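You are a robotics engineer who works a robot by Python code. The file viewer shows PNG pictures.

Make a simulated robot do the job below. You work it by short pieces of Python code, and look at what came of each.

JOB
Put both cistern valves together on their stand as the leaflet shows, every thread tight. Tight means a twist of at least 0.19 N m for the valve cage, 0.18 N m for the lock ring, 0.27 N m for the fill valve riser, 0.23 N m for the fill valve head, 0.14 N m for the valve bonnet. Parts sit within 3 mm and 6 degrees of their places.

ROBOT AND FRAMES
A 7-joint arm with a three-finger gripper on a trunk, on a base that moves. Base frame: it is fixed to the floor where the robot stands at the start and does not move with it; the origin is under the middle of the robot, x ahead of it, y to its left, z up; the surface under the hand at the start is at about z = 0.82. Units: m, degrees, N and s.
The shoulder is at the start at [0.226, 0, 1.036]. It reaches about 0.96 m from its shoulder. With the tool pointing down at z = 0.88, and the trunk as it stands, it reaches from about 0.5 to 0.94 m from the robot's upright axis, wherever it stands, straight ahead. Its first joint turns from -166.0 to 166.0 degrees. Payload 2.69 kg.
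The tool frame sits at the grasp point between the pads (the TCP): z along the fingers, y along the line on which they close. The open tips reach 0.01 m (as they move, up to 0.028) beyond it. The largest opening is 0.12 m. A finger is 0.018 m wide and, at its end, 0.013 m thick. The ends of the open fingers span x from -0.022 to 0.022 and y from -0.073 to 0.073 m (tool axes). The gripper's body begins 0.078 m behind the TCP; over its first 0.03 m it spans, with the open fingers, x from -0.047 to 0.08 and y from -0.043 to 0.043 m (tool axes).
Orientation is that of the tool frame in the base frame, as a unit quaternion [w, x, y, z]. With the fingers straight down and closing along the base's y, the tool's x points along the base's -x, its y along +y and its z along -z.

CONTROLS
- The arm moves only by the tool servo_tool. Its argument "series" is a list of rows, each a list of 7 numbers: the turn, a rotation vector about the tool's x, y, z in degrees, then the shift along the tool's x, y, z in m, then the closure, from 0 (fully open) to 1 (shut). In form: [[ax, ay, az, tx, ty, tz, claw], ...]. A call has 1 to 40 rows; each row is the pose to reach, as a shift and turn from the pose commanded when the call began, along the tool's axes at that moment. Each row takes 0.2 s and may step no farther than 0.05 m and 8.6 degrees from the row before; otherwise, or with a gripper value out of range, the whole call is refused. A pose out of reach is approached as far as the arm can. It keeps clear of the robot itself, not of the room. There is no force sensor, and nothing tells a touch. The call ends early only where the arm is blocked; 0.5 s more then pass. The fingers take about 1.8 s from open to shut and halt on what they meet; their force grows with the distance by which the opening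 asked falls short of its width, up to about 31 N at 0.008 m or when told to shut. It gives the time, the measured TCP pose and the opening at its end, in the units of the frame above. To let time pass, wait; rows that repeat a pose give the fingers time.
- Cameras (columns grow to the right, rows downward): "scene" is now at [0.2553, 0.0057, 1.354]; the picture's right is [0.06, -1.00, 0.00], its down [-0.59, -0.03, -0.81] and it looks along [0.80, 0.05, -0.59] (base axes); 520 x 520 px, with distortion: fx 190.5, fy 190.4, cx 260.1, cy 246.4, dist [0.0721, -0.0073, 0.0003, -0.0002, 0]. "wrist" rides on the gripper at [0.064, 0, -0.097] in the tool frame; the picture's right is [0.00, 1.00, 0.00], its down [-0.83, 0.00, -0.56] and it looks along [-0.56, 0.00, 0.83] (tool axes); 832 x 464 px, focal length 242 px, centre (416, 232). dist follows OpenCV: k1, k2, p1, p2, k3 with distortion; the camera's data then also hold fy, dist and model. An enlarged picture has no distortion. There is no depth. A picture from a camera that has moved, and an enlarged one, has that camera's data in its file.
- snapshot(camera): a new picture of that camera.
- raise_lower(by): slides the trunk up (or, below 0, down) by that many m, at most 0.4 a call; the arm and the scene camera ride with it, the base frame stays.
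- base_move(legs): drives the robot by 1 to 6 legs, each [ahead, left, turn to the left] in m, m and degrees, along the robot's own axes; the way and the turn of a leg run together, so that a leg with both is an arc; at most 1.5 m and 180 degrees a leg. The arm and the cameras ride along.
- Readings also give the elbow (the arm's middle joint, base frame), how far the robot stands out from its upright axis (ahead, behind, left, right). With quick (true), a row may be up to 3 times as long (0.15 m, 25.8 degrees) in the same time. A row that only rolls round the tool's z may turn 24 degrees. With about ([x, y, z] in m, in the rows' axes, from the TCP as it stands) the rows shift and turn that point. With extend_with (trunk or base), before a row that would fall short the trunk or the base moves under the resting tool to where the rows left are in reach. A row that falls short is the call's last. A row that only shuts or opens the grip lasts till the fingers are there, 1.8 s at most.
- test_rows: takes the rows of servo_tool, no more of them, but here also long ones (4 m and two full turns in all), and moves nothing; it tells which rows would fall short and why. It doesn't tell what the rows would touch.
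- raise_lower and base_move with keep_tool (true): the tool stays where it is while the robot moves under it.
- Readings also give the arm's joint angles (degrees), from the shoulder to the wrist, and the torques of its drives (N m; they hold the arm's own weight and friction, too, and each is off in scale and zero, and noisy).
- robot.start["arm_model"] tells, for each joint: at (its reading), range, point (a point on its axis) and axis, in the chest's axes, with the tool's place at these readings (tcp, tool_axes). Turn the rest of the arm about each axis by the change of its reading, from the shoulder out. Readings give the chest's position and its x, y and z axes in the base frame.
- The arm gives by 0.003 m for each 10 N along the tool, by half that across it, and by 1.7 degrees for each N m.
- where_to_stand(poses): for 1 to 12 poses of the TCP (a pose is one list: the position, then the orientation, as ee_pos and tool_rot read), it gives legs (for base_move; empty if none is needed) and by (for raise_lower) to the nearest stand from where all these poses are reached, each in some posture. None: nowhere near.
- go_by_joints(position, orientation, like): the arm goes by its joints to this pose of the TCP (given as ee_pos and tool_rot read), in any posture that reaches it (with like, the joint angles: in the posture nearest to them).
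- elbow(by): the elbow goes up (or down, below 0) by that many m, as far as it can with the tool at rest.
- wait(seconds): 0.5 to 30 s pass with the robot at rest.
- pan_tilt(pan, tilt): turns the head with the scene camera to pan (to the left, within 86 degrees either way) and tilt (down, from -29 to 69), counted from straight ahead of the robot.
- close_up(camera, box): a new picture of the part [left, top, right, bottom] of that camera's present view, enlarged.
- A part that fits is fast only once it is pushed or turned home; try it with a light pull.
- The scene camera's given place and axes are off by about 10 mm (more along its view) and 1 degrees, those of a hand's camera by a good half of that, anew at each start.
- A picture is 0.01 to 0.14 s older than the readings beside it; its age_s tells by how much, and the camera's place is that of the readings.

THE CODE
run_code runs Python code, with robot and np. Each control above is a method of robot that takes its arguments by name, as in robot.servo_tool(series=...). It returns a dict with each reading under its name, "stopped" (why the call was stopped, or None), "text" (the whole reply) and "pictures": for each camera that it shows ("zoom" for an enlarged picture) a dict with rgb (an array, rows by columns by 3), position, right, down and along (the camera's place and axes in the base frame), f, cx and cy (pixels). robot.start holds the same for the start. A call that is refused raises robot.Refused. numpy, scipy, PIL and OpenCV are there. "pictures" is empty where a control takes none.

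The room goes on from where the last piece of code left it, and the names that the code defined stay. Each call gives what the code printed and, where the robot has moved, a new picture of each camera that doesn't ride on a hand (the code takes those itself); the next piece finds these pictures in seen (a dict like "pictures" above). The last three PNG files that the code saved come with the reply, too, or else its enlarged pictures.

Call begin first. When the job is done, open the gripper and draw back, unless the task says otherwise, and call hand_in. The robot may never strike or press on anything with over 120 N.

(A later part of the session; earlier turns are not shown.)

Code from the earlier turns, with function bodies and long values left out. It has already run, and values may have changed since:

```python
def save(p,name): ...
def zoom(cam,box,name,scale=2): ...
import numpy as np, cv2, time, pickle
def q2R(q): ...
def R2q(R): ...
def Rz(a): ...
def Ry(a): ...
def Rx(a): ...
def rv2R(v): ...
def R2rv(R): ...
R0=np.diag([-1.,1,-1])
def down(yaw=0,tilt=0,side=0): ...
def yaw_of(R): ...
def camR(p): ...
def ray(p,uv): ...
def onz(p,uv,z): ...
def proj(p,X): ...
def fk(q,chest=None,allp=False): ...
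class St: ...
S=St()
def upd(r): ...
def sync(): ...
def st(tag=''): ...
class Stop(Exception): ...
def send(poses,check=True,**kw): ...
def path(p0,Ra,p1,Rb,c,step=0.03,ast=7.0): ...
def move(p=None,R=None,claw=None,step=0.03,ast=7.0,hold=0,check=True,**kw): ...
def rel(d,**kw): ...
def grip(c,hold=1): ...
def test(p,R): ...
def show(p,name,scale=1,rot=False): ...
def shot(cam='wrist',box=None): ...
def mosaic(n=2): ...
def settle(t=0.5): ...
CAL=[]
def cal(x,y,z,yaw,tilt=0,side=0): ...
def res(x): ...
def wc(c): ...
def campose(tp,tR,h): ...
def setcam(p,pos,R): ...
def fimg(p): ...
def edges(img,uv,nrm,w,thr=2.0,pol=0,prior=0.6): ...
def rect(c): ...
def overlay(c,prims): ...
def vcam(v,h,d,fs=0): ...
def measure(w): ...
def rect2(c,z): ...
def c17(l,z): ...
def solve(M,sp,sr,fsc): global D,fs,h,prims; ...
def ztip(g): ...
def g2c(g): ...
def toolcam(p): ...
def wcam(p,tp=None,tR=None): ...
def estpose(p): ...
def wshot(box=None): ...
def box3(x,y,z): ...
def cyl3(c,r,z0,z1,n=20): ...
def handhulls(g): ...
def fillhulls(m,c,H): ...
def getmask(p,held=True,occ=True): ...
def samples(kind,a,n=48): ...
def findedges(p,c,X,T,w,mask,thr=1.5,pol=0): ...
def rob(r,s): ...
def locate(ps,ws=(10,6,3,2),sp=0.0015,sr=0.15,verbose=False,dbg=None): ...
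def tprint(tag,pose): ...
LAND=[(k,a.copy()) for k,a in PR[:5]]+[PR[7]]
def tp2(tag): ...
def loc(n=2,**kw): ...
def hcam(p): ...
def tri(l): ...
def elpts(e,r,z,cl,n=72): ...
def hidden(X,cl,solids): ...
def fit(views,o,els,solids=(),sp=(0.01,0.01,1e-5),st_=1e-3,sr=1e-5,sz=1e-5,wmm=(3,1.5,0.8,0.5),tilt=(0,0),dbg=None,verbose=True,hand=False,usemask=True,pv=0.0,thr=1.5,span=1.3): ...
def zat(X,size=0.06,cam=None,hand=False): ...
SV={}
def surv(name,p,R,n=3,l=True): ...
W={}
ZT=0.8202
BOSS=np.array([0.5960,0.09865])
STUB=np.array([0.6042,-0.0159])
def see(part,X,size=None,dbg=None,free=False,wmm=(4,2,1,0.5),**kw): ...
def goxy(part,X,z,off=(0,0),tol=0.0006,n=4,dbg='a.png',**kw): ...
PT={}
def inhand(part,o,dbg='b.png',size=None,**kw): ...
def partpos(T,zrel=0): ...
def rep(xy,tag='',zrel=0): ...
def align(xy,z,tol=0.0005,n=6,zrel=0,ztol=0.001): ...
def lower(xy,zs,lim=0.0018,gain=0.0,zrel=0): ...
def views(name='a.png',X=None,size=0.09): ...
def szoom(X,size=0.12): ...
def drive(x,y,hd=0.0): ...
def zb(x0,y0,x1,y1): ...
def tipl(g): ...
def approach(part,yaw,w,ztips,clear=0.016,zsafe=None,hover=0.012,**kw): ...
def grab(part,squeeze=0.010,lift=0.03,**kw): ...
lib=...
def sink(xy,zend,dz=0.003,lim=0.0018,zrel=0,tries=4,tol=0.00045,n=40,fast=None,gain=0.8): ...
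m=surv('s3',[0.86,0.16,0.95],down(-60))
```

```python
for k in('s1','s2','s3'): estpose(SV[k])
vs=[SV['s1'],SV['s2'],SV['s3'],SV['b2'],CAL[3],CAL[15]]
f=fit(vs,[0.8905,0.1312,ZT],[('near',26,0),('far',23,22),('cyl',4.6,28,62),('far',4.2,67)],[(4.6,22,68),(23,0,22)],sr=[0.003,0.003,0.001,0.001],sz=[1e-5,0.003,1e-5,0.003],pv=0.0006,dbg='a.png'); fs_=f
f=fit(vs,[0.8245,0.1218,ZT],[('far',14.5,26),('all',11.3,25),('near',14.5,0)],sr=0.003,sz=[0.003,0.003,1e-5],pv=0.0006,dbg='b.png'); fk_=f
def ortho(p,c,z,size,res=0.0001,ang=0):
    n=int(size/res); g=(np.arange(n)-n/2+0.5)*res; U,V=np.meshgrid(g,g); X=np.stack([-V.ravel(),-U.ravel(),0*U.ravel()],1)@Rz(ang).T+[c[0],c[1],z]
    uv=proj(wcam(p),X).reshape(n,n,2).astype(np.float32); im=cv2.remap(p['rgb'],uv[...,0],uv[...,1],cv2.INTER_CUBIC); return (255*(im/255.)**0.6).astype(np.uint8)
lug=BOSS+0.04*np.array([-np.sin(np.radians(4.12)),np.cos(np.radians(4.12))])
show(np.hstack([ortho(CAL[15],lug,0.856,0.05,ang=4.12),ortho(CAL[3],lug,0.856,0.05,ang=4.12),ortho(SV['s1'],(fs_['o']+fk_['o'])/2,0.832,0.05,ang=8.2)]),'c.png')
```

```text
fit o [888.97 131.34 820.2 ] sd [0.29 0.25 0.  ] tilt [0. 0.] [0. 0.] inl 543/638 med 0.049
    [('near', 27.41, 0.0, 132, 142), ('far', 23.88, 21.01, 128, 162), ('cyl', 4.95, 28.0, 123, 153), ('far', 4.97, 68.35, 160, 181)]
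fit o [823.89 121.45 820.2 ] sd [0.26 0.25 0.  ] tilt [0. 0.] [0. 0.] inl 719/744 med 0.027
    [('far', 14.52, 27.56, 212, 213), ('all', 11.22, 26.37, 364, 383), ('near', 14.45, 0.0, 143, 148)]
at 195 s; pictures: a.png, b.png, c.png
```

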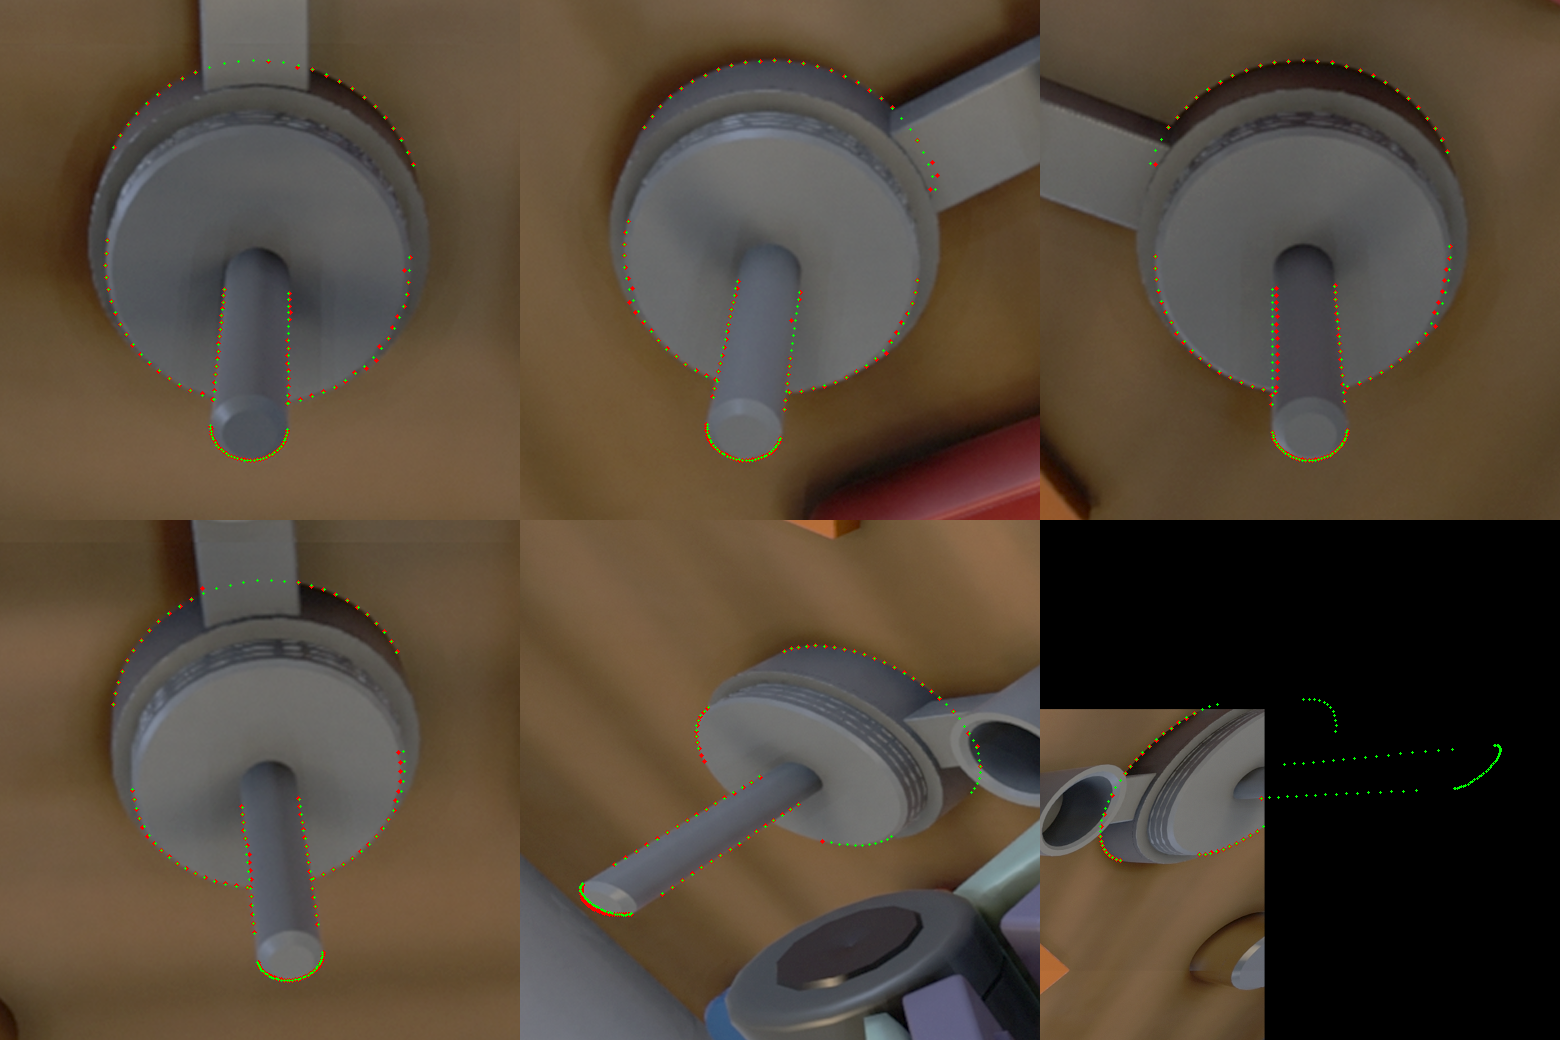

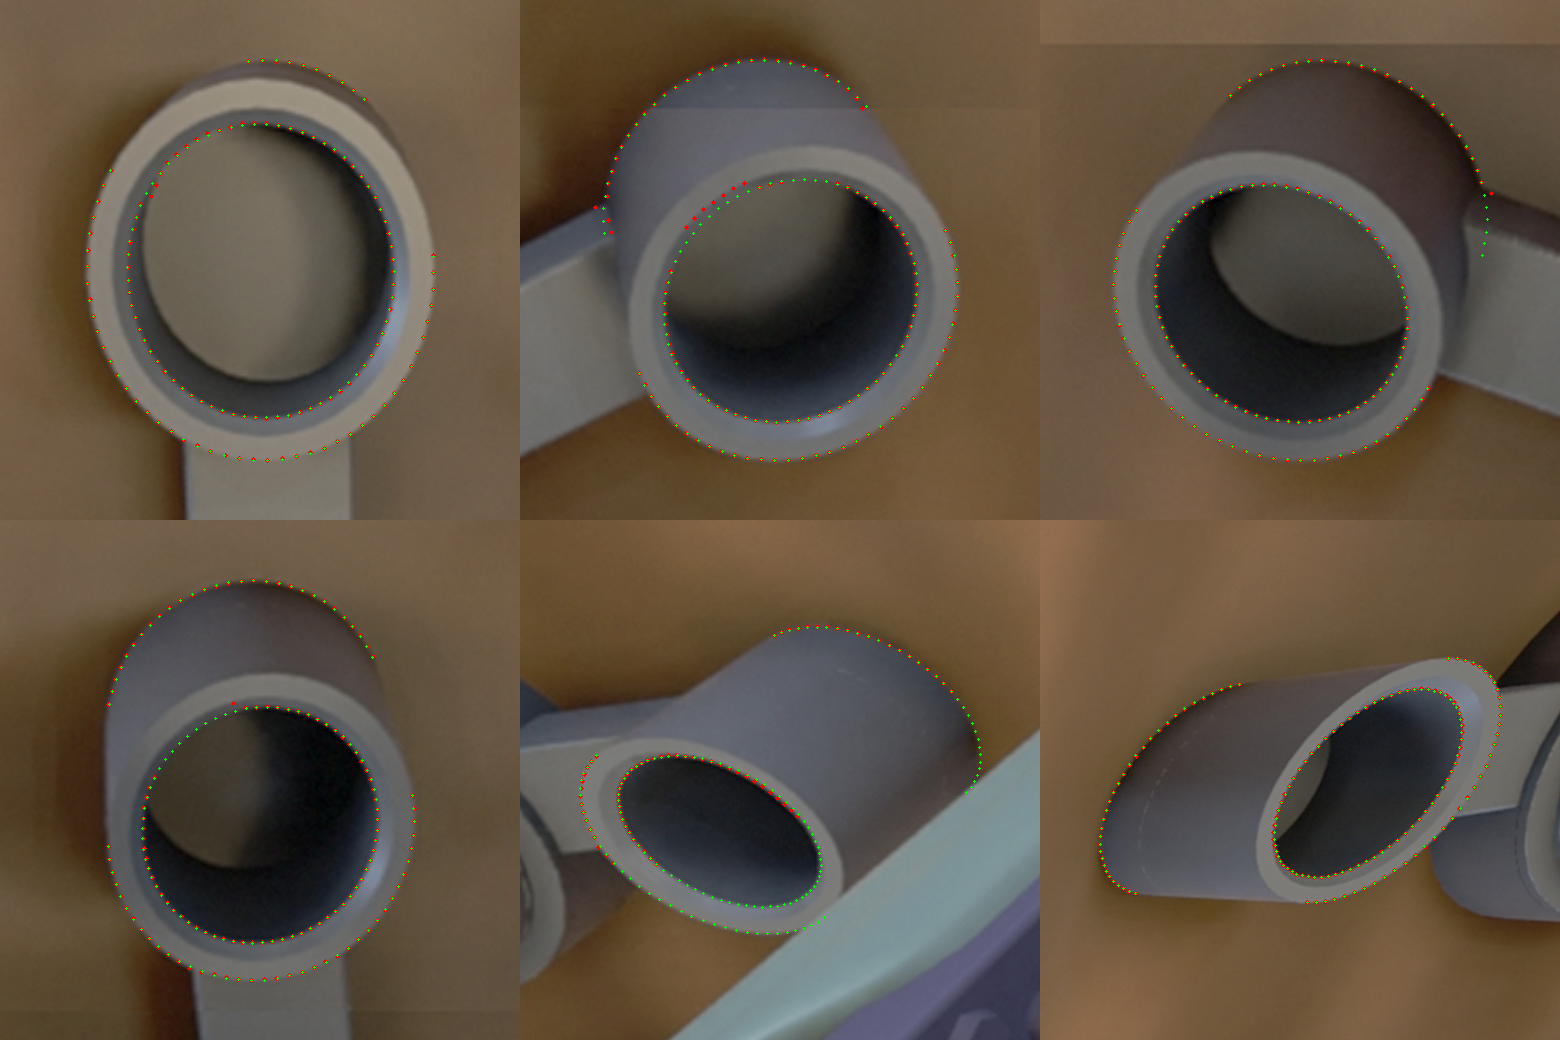

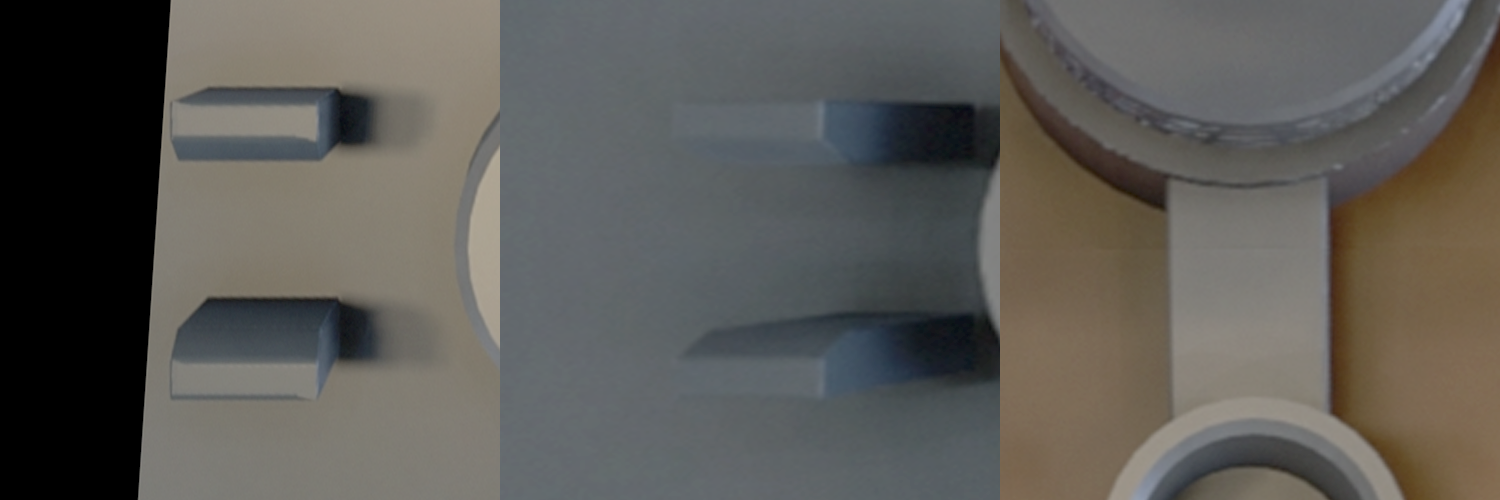

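```python
PT['seat']=dict(els=[('near',27.41,0),('far',23.88,21.0),('cyl',4.95,28,62),('far',4.97,68.35)],solids=[(4.95,22,68),(23.9,0,21)],o=fs_['o'])
PT['socket']=dict(els=[('far',14.5,27.6),('all',11.22,26.4),('near',14.47,0)])
approach(PT['seat'],8.64,0.0548,0.002,clear=0.012,zsafe=0.95,hover=0.004)
rel([0,0,-0.045],step=0.01); PT['seat']['zh']-=0.045
X=goxy(PT['seat'],PT['seat']['o'],PT['seat']['zh'],tol=0.001); views('b.png',size=0.12)
```

```text
fit o [888.62 131.26 820.2 ] sd [0.04 0.02 0.  ] tilt [0. 0.] [0. 0.] inl 112/122 med 0.021
    [('near', 27.35, 0.0, 16, 16), ('far', 23.89, 21.0, 32, 37), ('cyl', 4.98, 28.0, 27, 32), ('far', 4.97, 68.35, 37, 37)]
  offset mm [-0.59 -0.13  0.9 ]
q [  9.8 101.8 -93.3  46.2 100.8 -96.   28.2] elbow [0.5806, -0.0524, 1.1087]
fit o [887.94 131.71 820.2 ] sd [0.05 0.02 0.  ] tilt [0. 0.] [0. 0.] inl 108/120 med 0.035
    [('near', 27.21, 0.0, 15, 16), ('far', 23.88, 21.0, 31, 36), ('cyl', 4.96, 28.0, 26, 31), ('far', 4.92, 68.35, 36, 37)]
  offset mm [-1.97 -0.17  0.7 ]
fit o [888.1  131.38 820.2 ] sd [0.05 0.02 0.  ] tilt [0. 0.] [0. 0.] inl 110/118 med 0.040
    [('near', 27.29, 0.0, 14, 16), ('far', 23.84, 21.0, 31, 33), ('cyl', 4.98, 28.0, 28, 32), ('far', 4.9, 68.35, 37, 37)]
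  offset mm [ 0.43 -0.14 -0.99]
at 201 s; pictures: scene, a.png, b.png
```

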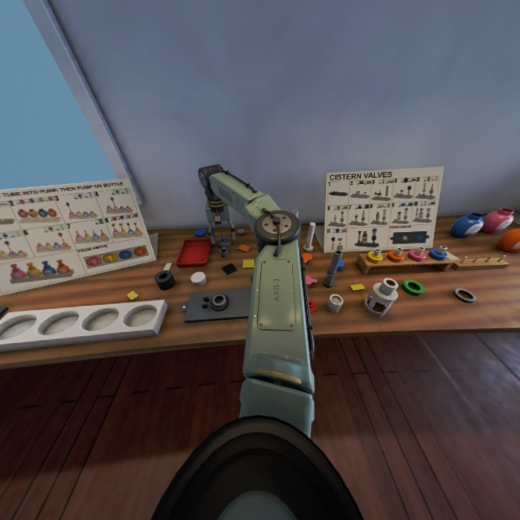

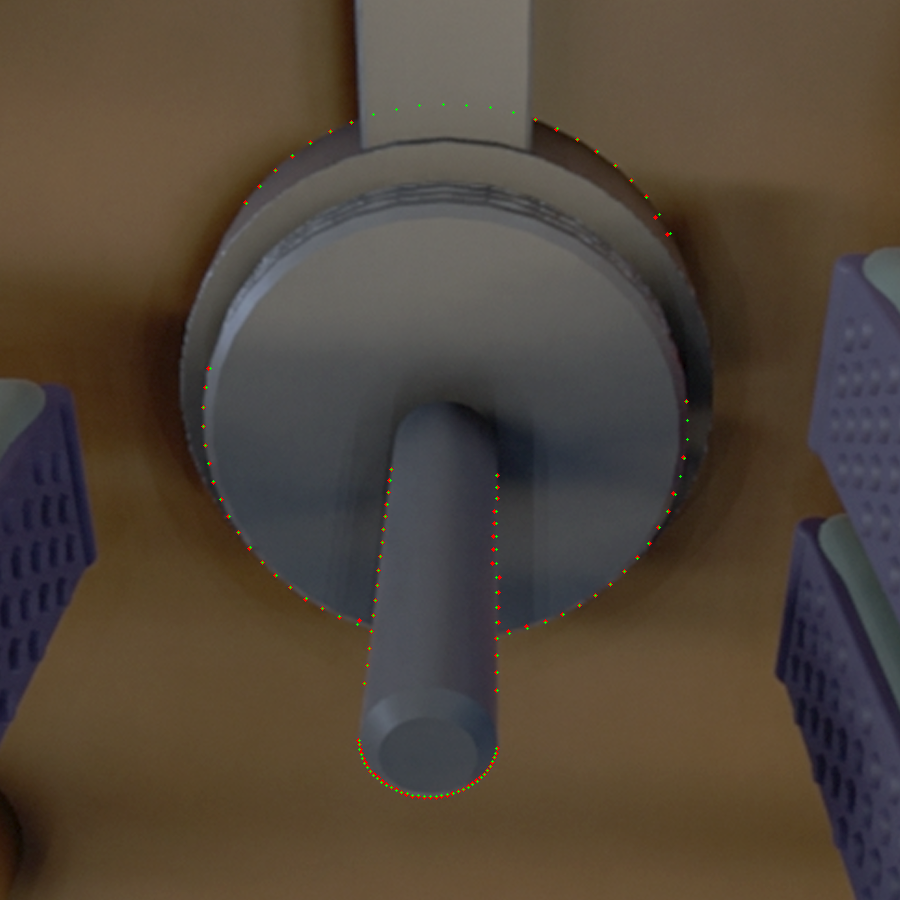

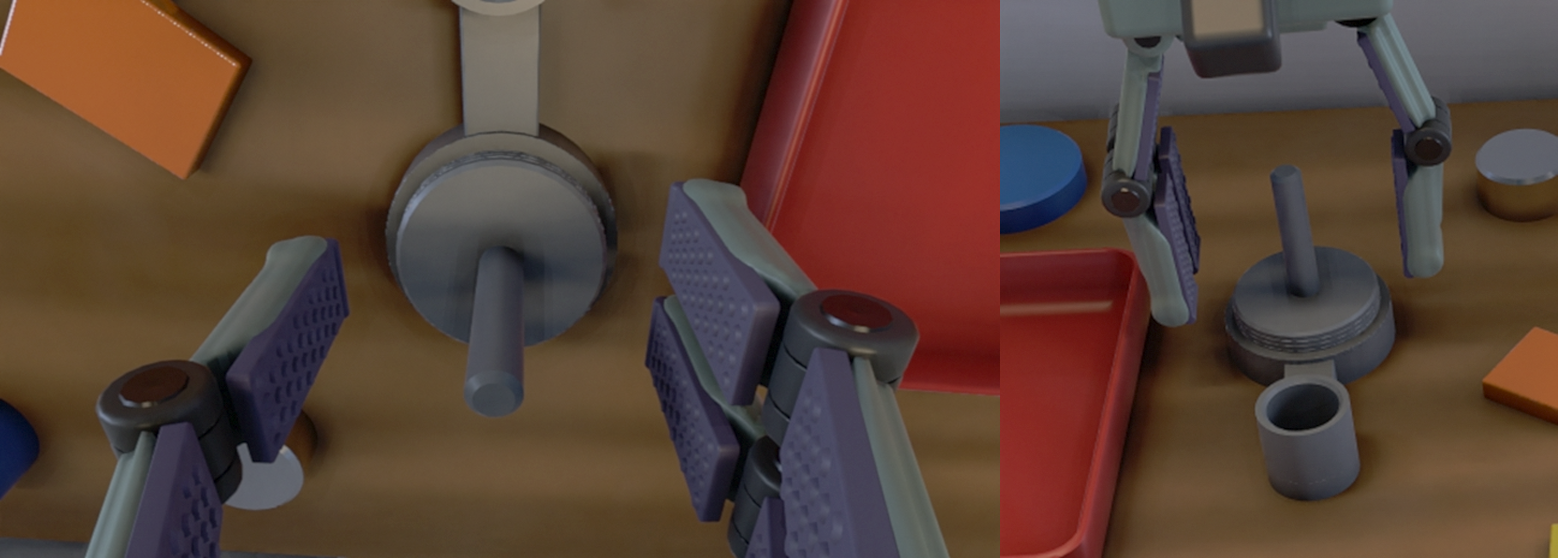

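```python
f=grab(PT['seat']); ho,ht,hh=S.ho.copy(),S.ht.copy(),S.held
g=inhand(PT['socket'],ho+[-0.0658,0,0],dbg='c.png',tilt=ht,st_=0.3); sk=g['o']; S.ho,S.ht,S.held=ho,ht,hh+S.held+[box3((0.02,0.06),(-0.009,0.009),(0.015,0.031))]
print('arm angle in hand',np.degrees(np.arctan2(-(sk-ho)[1],-(sk-ho)[0])),np.linalg.norm(sk-ho))
```

```text
fit o [888.25 130.92 820.2 ] sd [0.06 0.02 0.  ] tilt [0. 0.] [0. 0.] inl 95/119 med 0.054
    [('near', 26.9, 0.0, 16, 18), ('far', 23.67, 21.0, 28, 33), ('cyl', 4.9, 28.0, 26, 32), ('far', 4.68, 68.35, 25, 36)]
  offset mm [ 1.18 -0.56 -2.88]
fit o [888.26 131.83 820.2 ] sd [0.06 0.02 0.  ] tilt [0. 0.] [0. 0.] inl 91/118 med 0.057
    [('near', 27.24, 0.0, 14, 16), ('far', 23.69, 21.0, 27, 35), ('cyl', 4.95, 28.0, 25, 31), ('far', 4.82, 68.35, 25, 36)]
  offset mm [ 0.55 -0.53  0.02]
gap 0.0545
 t=204 p [0.8879 0.1315 0.8811] yaw 8.5 err mm [-0.3  0.9  2.7] deg [-0.02  0.23 -0.15] gap 0.0545 q [ 11.4  99.1 -94.2  49.9  99.7 -92.9  29.9] stop None
fit o [  0.67   0.26 -30.26] sd [0.06 0.04 0.1 ] tilt [-0.07  0.12] [0.04 0.09] inl 94/110 med 0.060
    [('near', 27.41, 0.0, 16, 16), ('far', 23.88, 21.0, 23, 24), ('cyl', 4.95, 28.0, 24, 32), ('far', 4.97, 68.35, 31, 38)]
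fit o [-65.37  -0.25 -30.14] sd [0.13 0.13 0.08] tilt [-0.07  0.13] [0.3 0.3] inl 144/144 med 0.061
    [('far', 14.5, 27.6, 72, 72), ('all', 11.22, 26.4, 72, 72), ('near', 14.47, 0.0, 0, 0)]
arm angle in hand 0.4428603311802612 0.06605070370121226
at 204 s; pictures: scene, a.png, b.png, c.png
```

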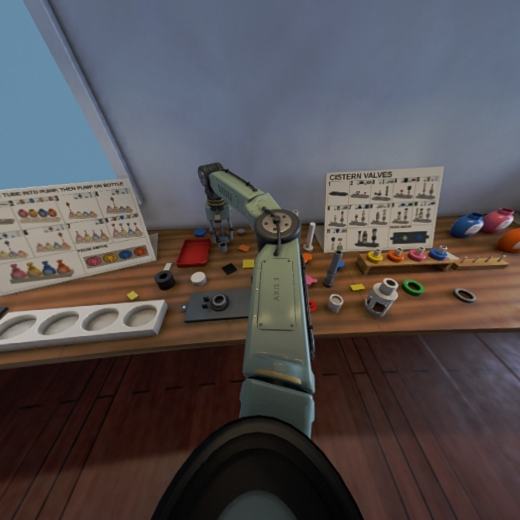

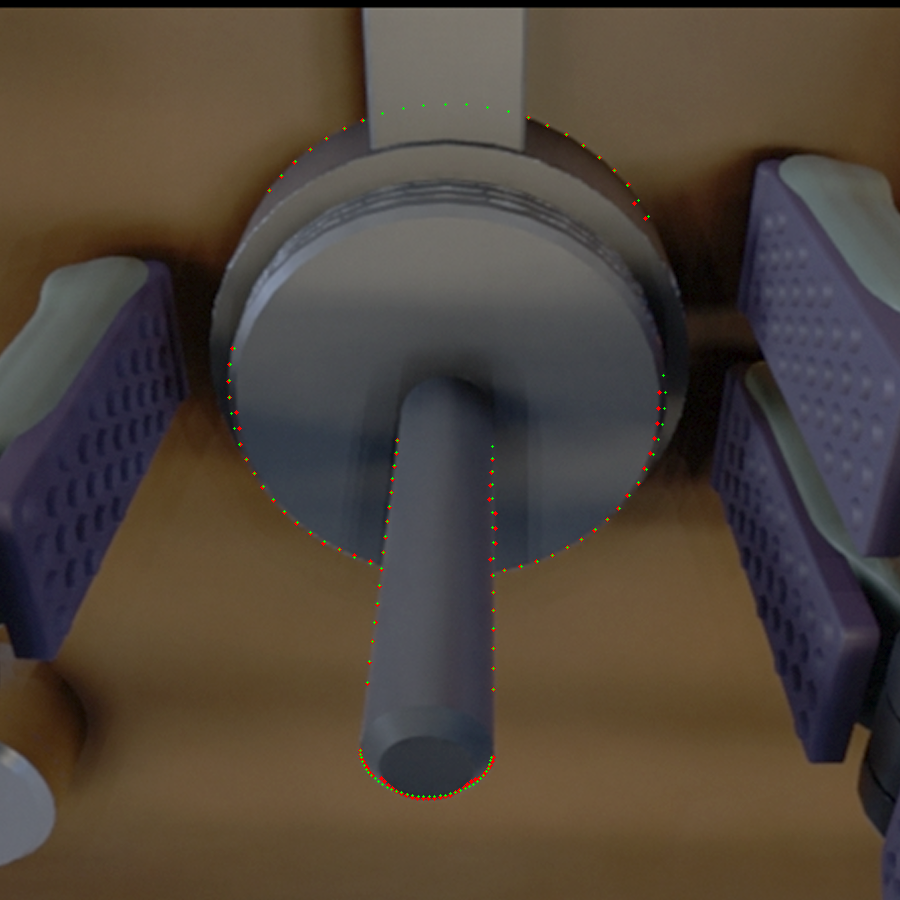

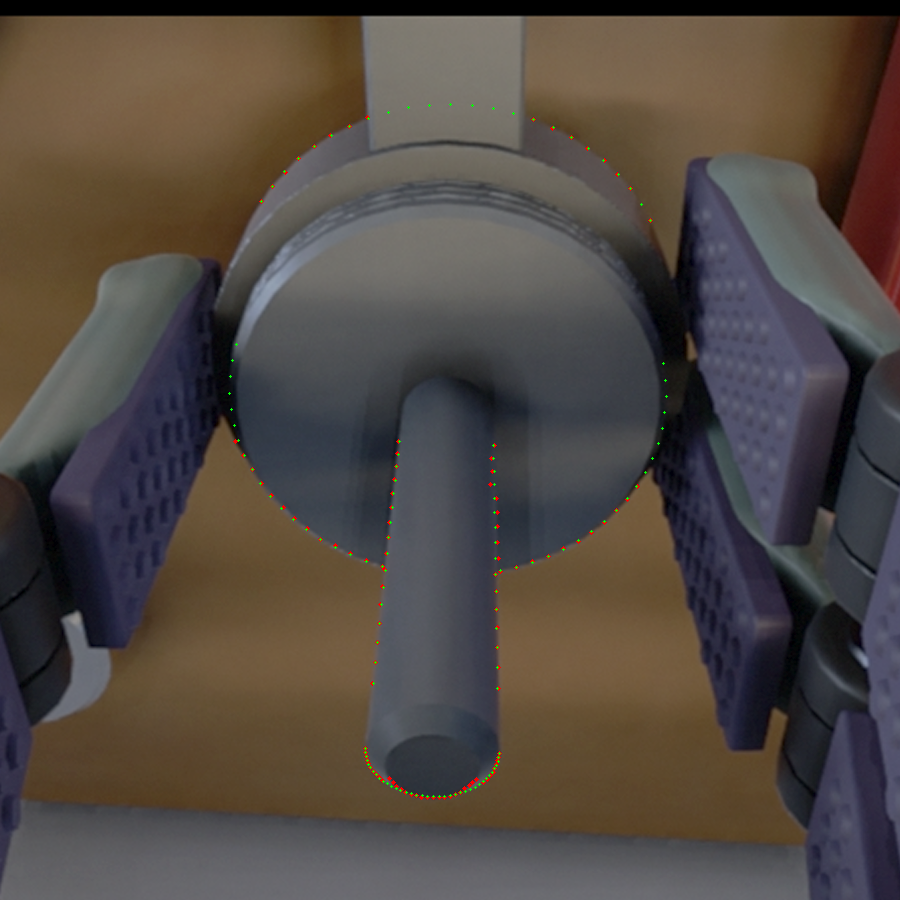

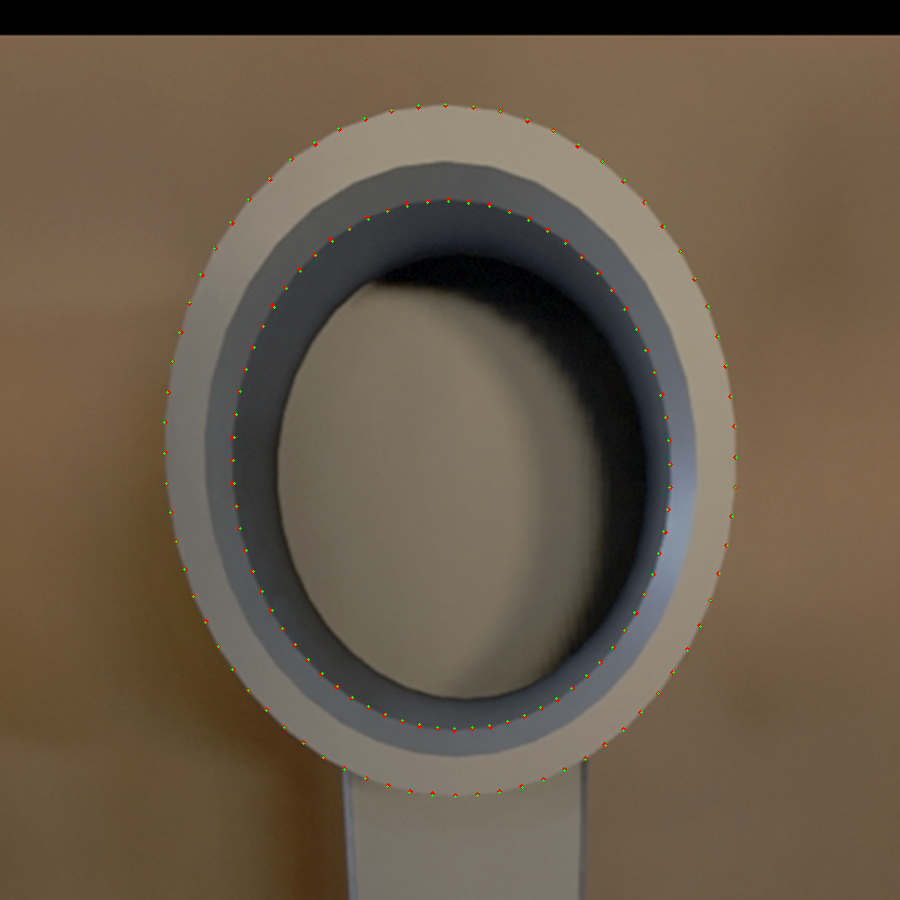

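```python
LAND=LAND[:5]
move([0.86,0.125,0.93]); move([0.66,0.10,0.93],down(-40)); print(S.q); print(test([BOSS[0],BOSS[1],0.92],down(-86.3)))
move([BOSS[0],BOSS[1],0.92],down(-86.3)); st()
f=inhand(PT['seat'],S.ho); S.held=hh+[cyl3(sk,0.016,sk[2],sk[2]+0.028)@R0,box3((0.02,0.06),(-0.009,0.009),(0.015,0.031))]
align(BOSS,0.860,tol=0.0006); print('yaw',yaw_of(S.T[1])); views(X=np.r_[BOSS+[0,0.02],0.86],size=0.12)
```

```text
[ 41.9 109.1 -82.7 110.8 110.5 -89.7 110.3]
every row is in reach
 t=209 p [0.5985 0.0982 0.9212] yaw -86.2 err mm [ 2.5 -0.5  1.2] deg [-0.24 -0.09  0.11] gap 0.0545 q [ 46.4 111.2 -81.2 122.9 112.4 -85.7 163.5] stop None
fit o [  0.79   0.26 -29.86] sd [0.07 0.04 0.1 ] tilt [-0.15 -0.69] [0.05 0.09] inl 88/108 med 0.090
    [('near', 27.41, 0.0, 13, 15), ('far', 23.88, 21.0, 21, 24), ('cyl', 4.95, 28.0, 30, 32), ('far', 4.97, 68.35, 24, 37)]
align part off mm [ 0.25 -0.88] z 892.52 lean [0.27 0.57] | true-cmd [ 0.  -0.2  2.4] tau [13.15  8.54 -4.13 -0.04] gap 0.0545 inl 102/110 [0.09 0.15 0.11]
align part off mm [-0.18  0.07] z 860.00 lean [0.16 0.67] | true-cmd [-0.2 -0.1  2.4] tau [13.43  8.9  -4.34 -0.09] gap 0.0545 inl 64/76 [0.08 0.22 0.11]
yaw -86.05671669530793
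at 210 s; pictures: scene, b.png, a.png
```

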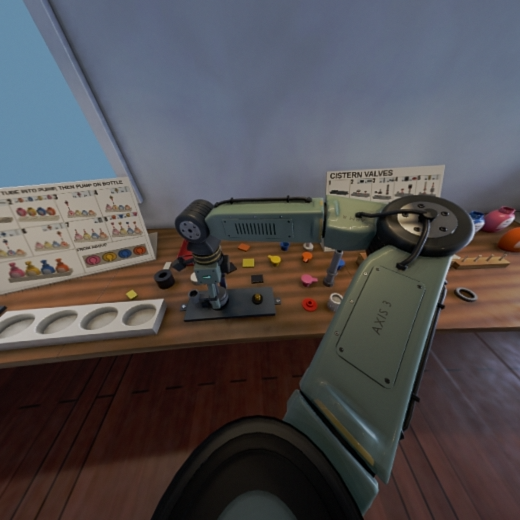

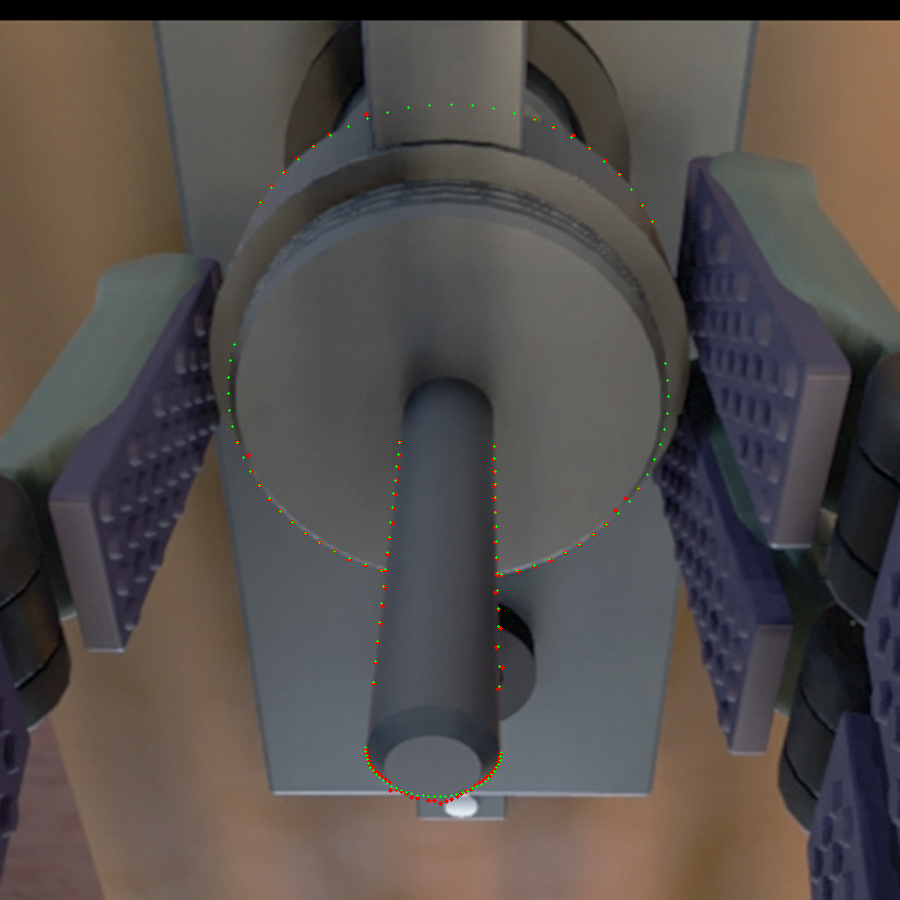

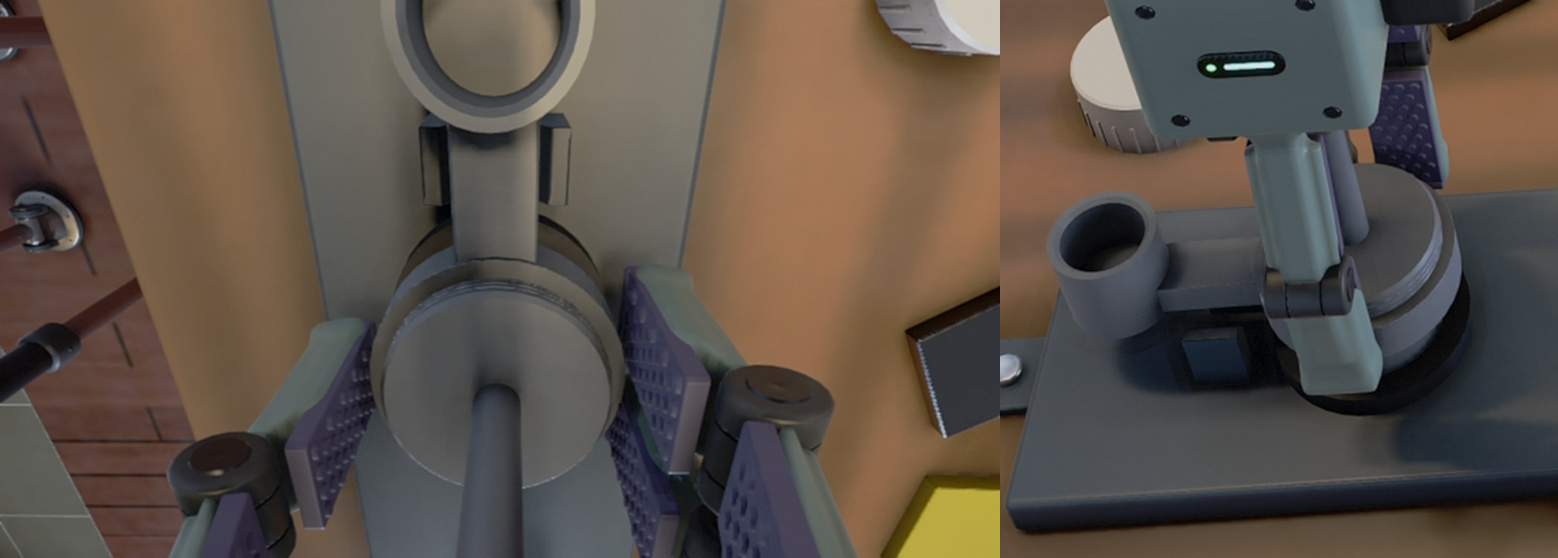

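```python
S.ho,S.ht=ho,ht
move(R=down(-86.5)); rep(BOSS); print('yaw',yaw_of(S.T[1]))
ok=sink(BOSS,0.8415,dz=0.002); print('yaw',yaw_of(S.T[1])); views(X=np.r_[BOSS+[0,0.02],0.85],size=0.12)
```

```text
part off mm [ 1.01 -0.31] z 858.35 lean [-0.01 -0.14] | true-cmd [ 0.9 -0.5  1.1] tau [14.14  8.3  -3.88 -0.02] gap 0.0545 inl 76/76 [0.06 0.21 0.09]
yaw -86.4440228315182
to 856.3 part off mm [0.28 0.05] z 855.35 lean [-0.03 -0.17] | true-cmd [ 1.  -0.2  0.1] tau [12.9   8.63 -3.39 -0.07] gap 0.0545 inl 77/77 [0.06 0.2  0.08]
to 854.3 part off mm [0.35 0.  ] z 854.13 lean [-0.02 -0.16] | true-cmd [ 1.1 -0.2  0.9] tau [13.77  7.94 -3.42  0.15] gap 0.0545 inl 78/78 [0.06 0.19 0.08]
to 852.3 part off mm [-0.76  1.03] z 851.70 lean [-0.09 -0.27] | true-cmd [-0.1  0.7  0.5] tau [13.46  8.31 -3.77 -0.03] gap 0.0545 inl 81/81 [0.06 0.19 0.07]
to 850.3 part off mm [-0.6  -0.24] z 849.13 lean [-0.07 -0.26] | true-cmd [-0.5  0.3 -0.1] tau [13.64  8.68 -3.67  0.  ] gap 0.0545 inl 83/85 [0.05 0.19 0.07]
to 848.3 part off mm [0.38 0.09] z 847.23 lean [-0.04 -0.27] | true-cmd [-0.   0.6  0. ] tau [13.29  8.36 -3.59  0.06] gap 0.0545 inl 92/94 [0.05 0.18 0.06]
to 846.3 part off mm [0.34 0.05] z 844.86 lean [-0.05 -0.31] | true-cmd [-0.1  0.5 -0.4] tau [13.93  8.23 -3.67  0.07] gap 0.0545 inl 112/113 [0.05 0.17 0.06]
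to 844.3 part off mm [0.32 0.05] z 843.27 lean [-0.07 -0.3 ] | true-cmd [-0.1  0.6  0.1] tau [13.56  8.12 -3.09 -0.02] gap 0.0545 inl 114/118 [0.05 0.16 0.05]
to 842.3 part off mm [0.28 0.04] z 842.03 lean [-0.04 -0.25] | true-cmd [-0.1  0.6  0.8] tau [13.28  7.45 -3.28  0.03] gap 0.0545 inl 113/119 [0.04 0.14 0.05]
to 841.5 part off mm [0.26 0.1 ] z 841.92 lean [-0.08 -0.35] | true-cmd [-0.2  0.6  1.6] tau [12.73  8.19 -2.58  0.01] gap 0.0545 inl 113/119 [0.04 0.14 0.05]
yaw -86.54019811815527
at 216 s; pictures: scene, a.png
```

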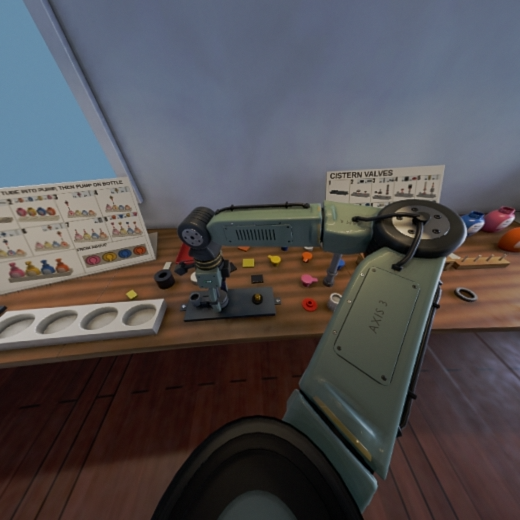

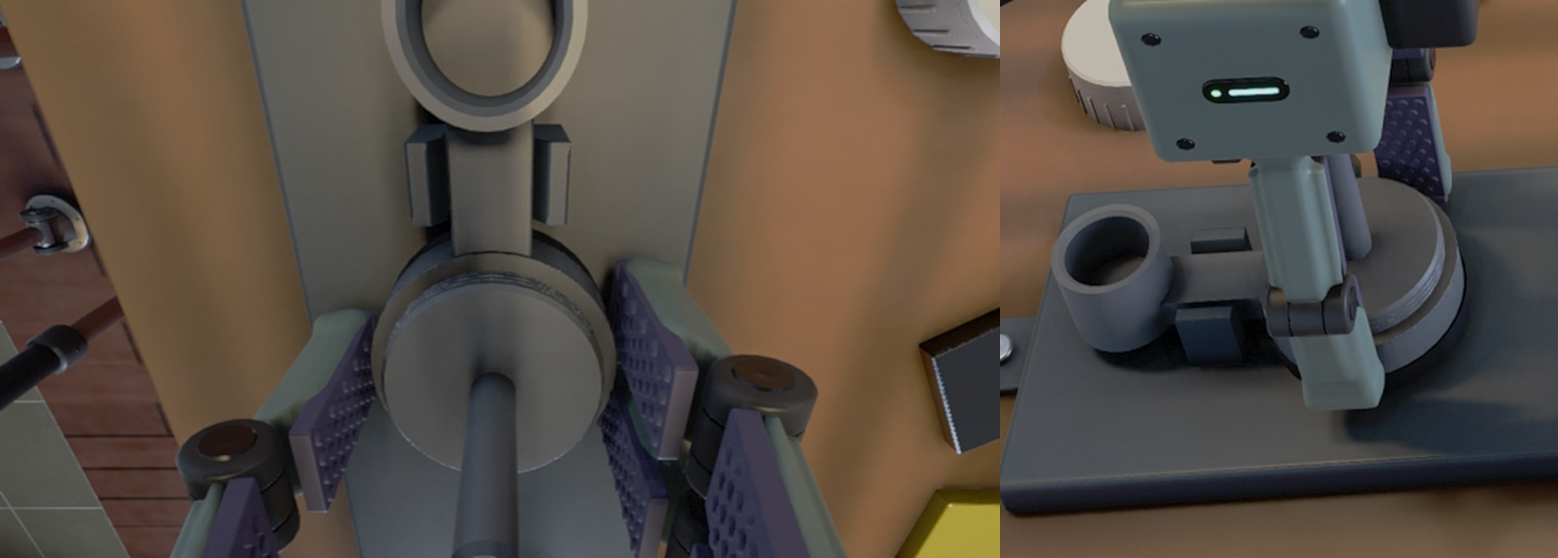

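```python
z0=S.cp[2]
for d in (-0.002,-0.0035):
    move([S.cp[0],S.cp[1],z0+d],step=0.002); rep(BOSS,'push %.1f'%(d*1e3))
for d in (0.001,0.003,0.0045):
    move([S.cp[0],S.cp[1],z0+d],step=0.002); rep(BOSS,'pull %.1f'%(d*1e3))
g=fit([zat(ho+[0,0,0.03],0.09,hand=True)],ho,PT['seat']['els'],PT['seat']['solids'],hand=True,sp=(0.005,0.005,0.003),st_=1.0)
```

```text
push -2.0 part off mm [0.27 0.04] z 841.77 lean [-0.1  -0.47] | true-cmd [-0.2  0.4  3.4] tau [12.28  5.44 -2.54 -0.07] gap 0.0545 inl 116/120 [0.04 0.15 0.05]
push -3.5 part off mm [-0.02  0.02] z 841.95 lean [-0.07 -0.54] | true-cmd [-0.4  0.4  5.1] tau [11.07  3.5  -2.28 -0.02] gap 0.0545 inl 116/120 [0.04 0.15 0.05]
pull 1.0 part off mm [-0.03  0.02] z 841.96 lean [-0.04 -0.54] | true-cmd [-0.4  0.4  0.6] tau [14.88  9.54 -3.1   0.05] gap 0.0545 inl 116/120 [0.04 0.15 0.05]
pull 3.0 part off mm [-0.04  0.04] z 841.97 lean [-0.04 -0.54] | true-cmd [-0.4  0.4 -1.4] tau [15.48 10.82 -3.5   0.  ] gap 0.0545 inl 116/120 [0.04 0.15 0.05]
pull 4.5 part off mm [-0.04  0.05] z 841.97 lean [-0.04 -0.53] | true-cmd [-0.4  0.4 -2.9] tau [15.82 12.51 -4.53  0.07] gap 0.0545 inl 116/120 [0.04 0.14 0.05]
fit o [  0.67   0.29 -29.83] sd [0.08 0.05 0.11] tilt [-0.08 -0.05] [0.05 0.09] inl 94/110 med 0.072
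    [('near', 27.41, 0.0, 9, 17), ('far', 23.88, 21.0, 22, 24), ('cyl', 4.95, 28.0, 30, 32), ('far', 4.97, 68.35, 33, 37)]
at 218 s; pictures: scene, 927_zoom.png, 928_zoom.png, 929_zoom.png
```

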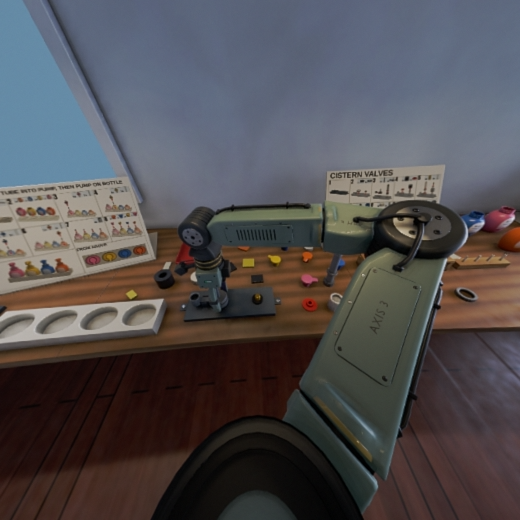

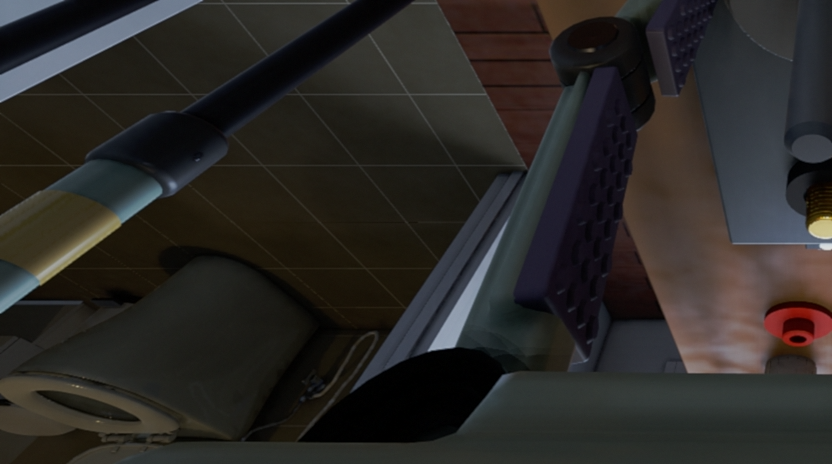

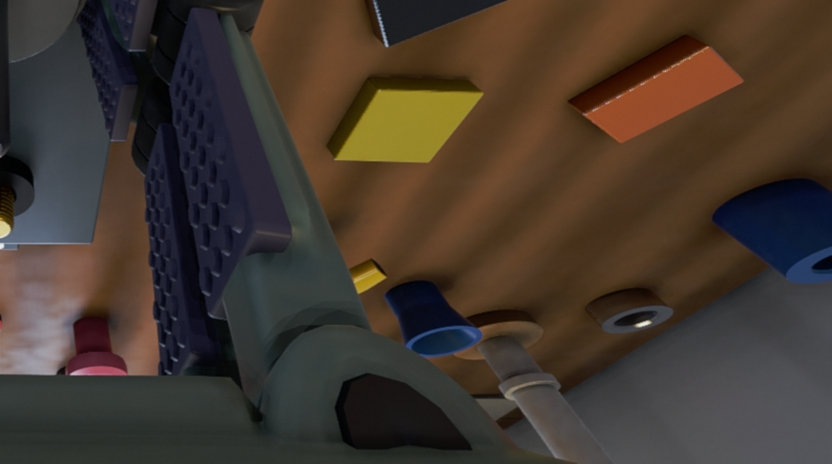

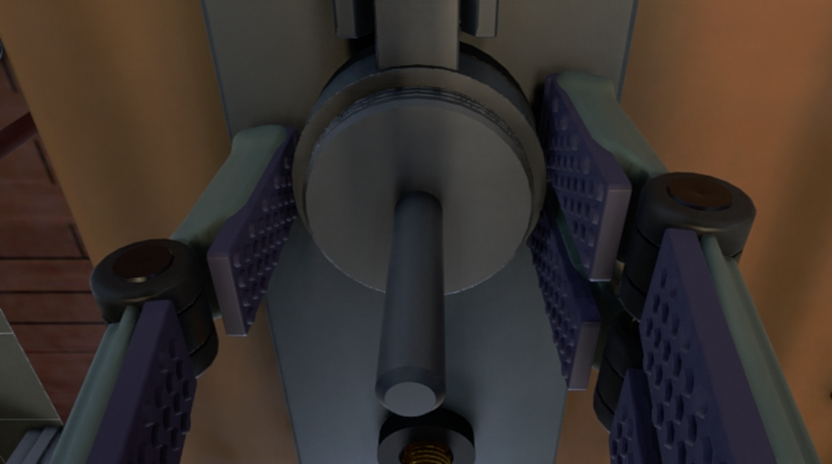

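```python
move([S.cp[0],S.cp[1],z0+0.0016]); grip(g2c(0.072)); S.held=[]; move([BOSS[0],BOSS[1],0.96],step=0.015); move([0.60,0.0,1.0],down(-20),claw=0)
m=surv('m1',[0.62,-0.10,1.0],down(-60)); show(m,'c.png',0.6)
c1,c2=wcam(SV['r1']),wcam(SV['r2'])
for n,a,b in [('riser',(807,570),(1271,423)),('head',(829,343),(1202,176)),('red',(941,337),(1301,160)),('cage',(565,390),(994,243))]:
    W[n]=tri([(c1,np.array(a)/0.7),(c2,np.array(b)/0.7)]); print(n,W[n])
vs=[SV['m1'],SV['r1'],SV['r2'],SV['r4'],CAL[15],CAL[0]]
H=(W['riser'][2]-ZT)*1e3
f=fit(vs,np.r_[W['riser'][:2],ZT],[('far',11.5,H-1),('all',8,H),('cyl',12,75,H-25),('cyl',12,28,50),('near',17,0),('far',16,58),('far',17,18)],[(12,0,H-1),(16,55,58),(17,0,18)],sr=0.002,sz=[0.003,0.003,1e-5,1e-5,1e-5,0.005,0.005],pv=0.0006,dbg='a.png',span=1.1); PT['riser']=dict(els=f['els'],o=f['o'])
```

```text
m1 {'n': 131, 'inl': 131, 'med': 0.12105429682641922, 'sd': array([0.09, 0.16, 0.17]), 'dx': array([-0.26, -0.32, -0.57]), 'dr': array([ 0.07, -0.06, -0.06])}
[ 73.1 108.  -69.2 115.3 115.5 -99.7 107.7] [0.3598, -0.3435, 1.1565]
riser [ 0.6814 -0.2522  0.9629]
head [ 0.592  -0.2447  0.8631]
red [ 0.5975 -0.1739  0.8295]
cage [ 0.5928 -0.3639  0.9375]
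fit o [ 680.59 -252.75  820.2 ] sd [0.25 0.26 0.  ] tilt [0. 0.] [0. 0.] inl 534/780 med 0.093
    [('far', 11.27, 142.57, 37, 128), ('all', 7.19, 144.86, 247, 325), ('cyl', 11.18, 75.0, 7, 18), ('cyl', 10.77, 28.0, 12, 12), ('near', 16.95, 0.0, 154, 192), ('far', 15.95, 59.55, 55, 74), ('far', 17.14, 15.4, 22, 31)]
at 225 s; pictures: scene, c.png, a.png
```

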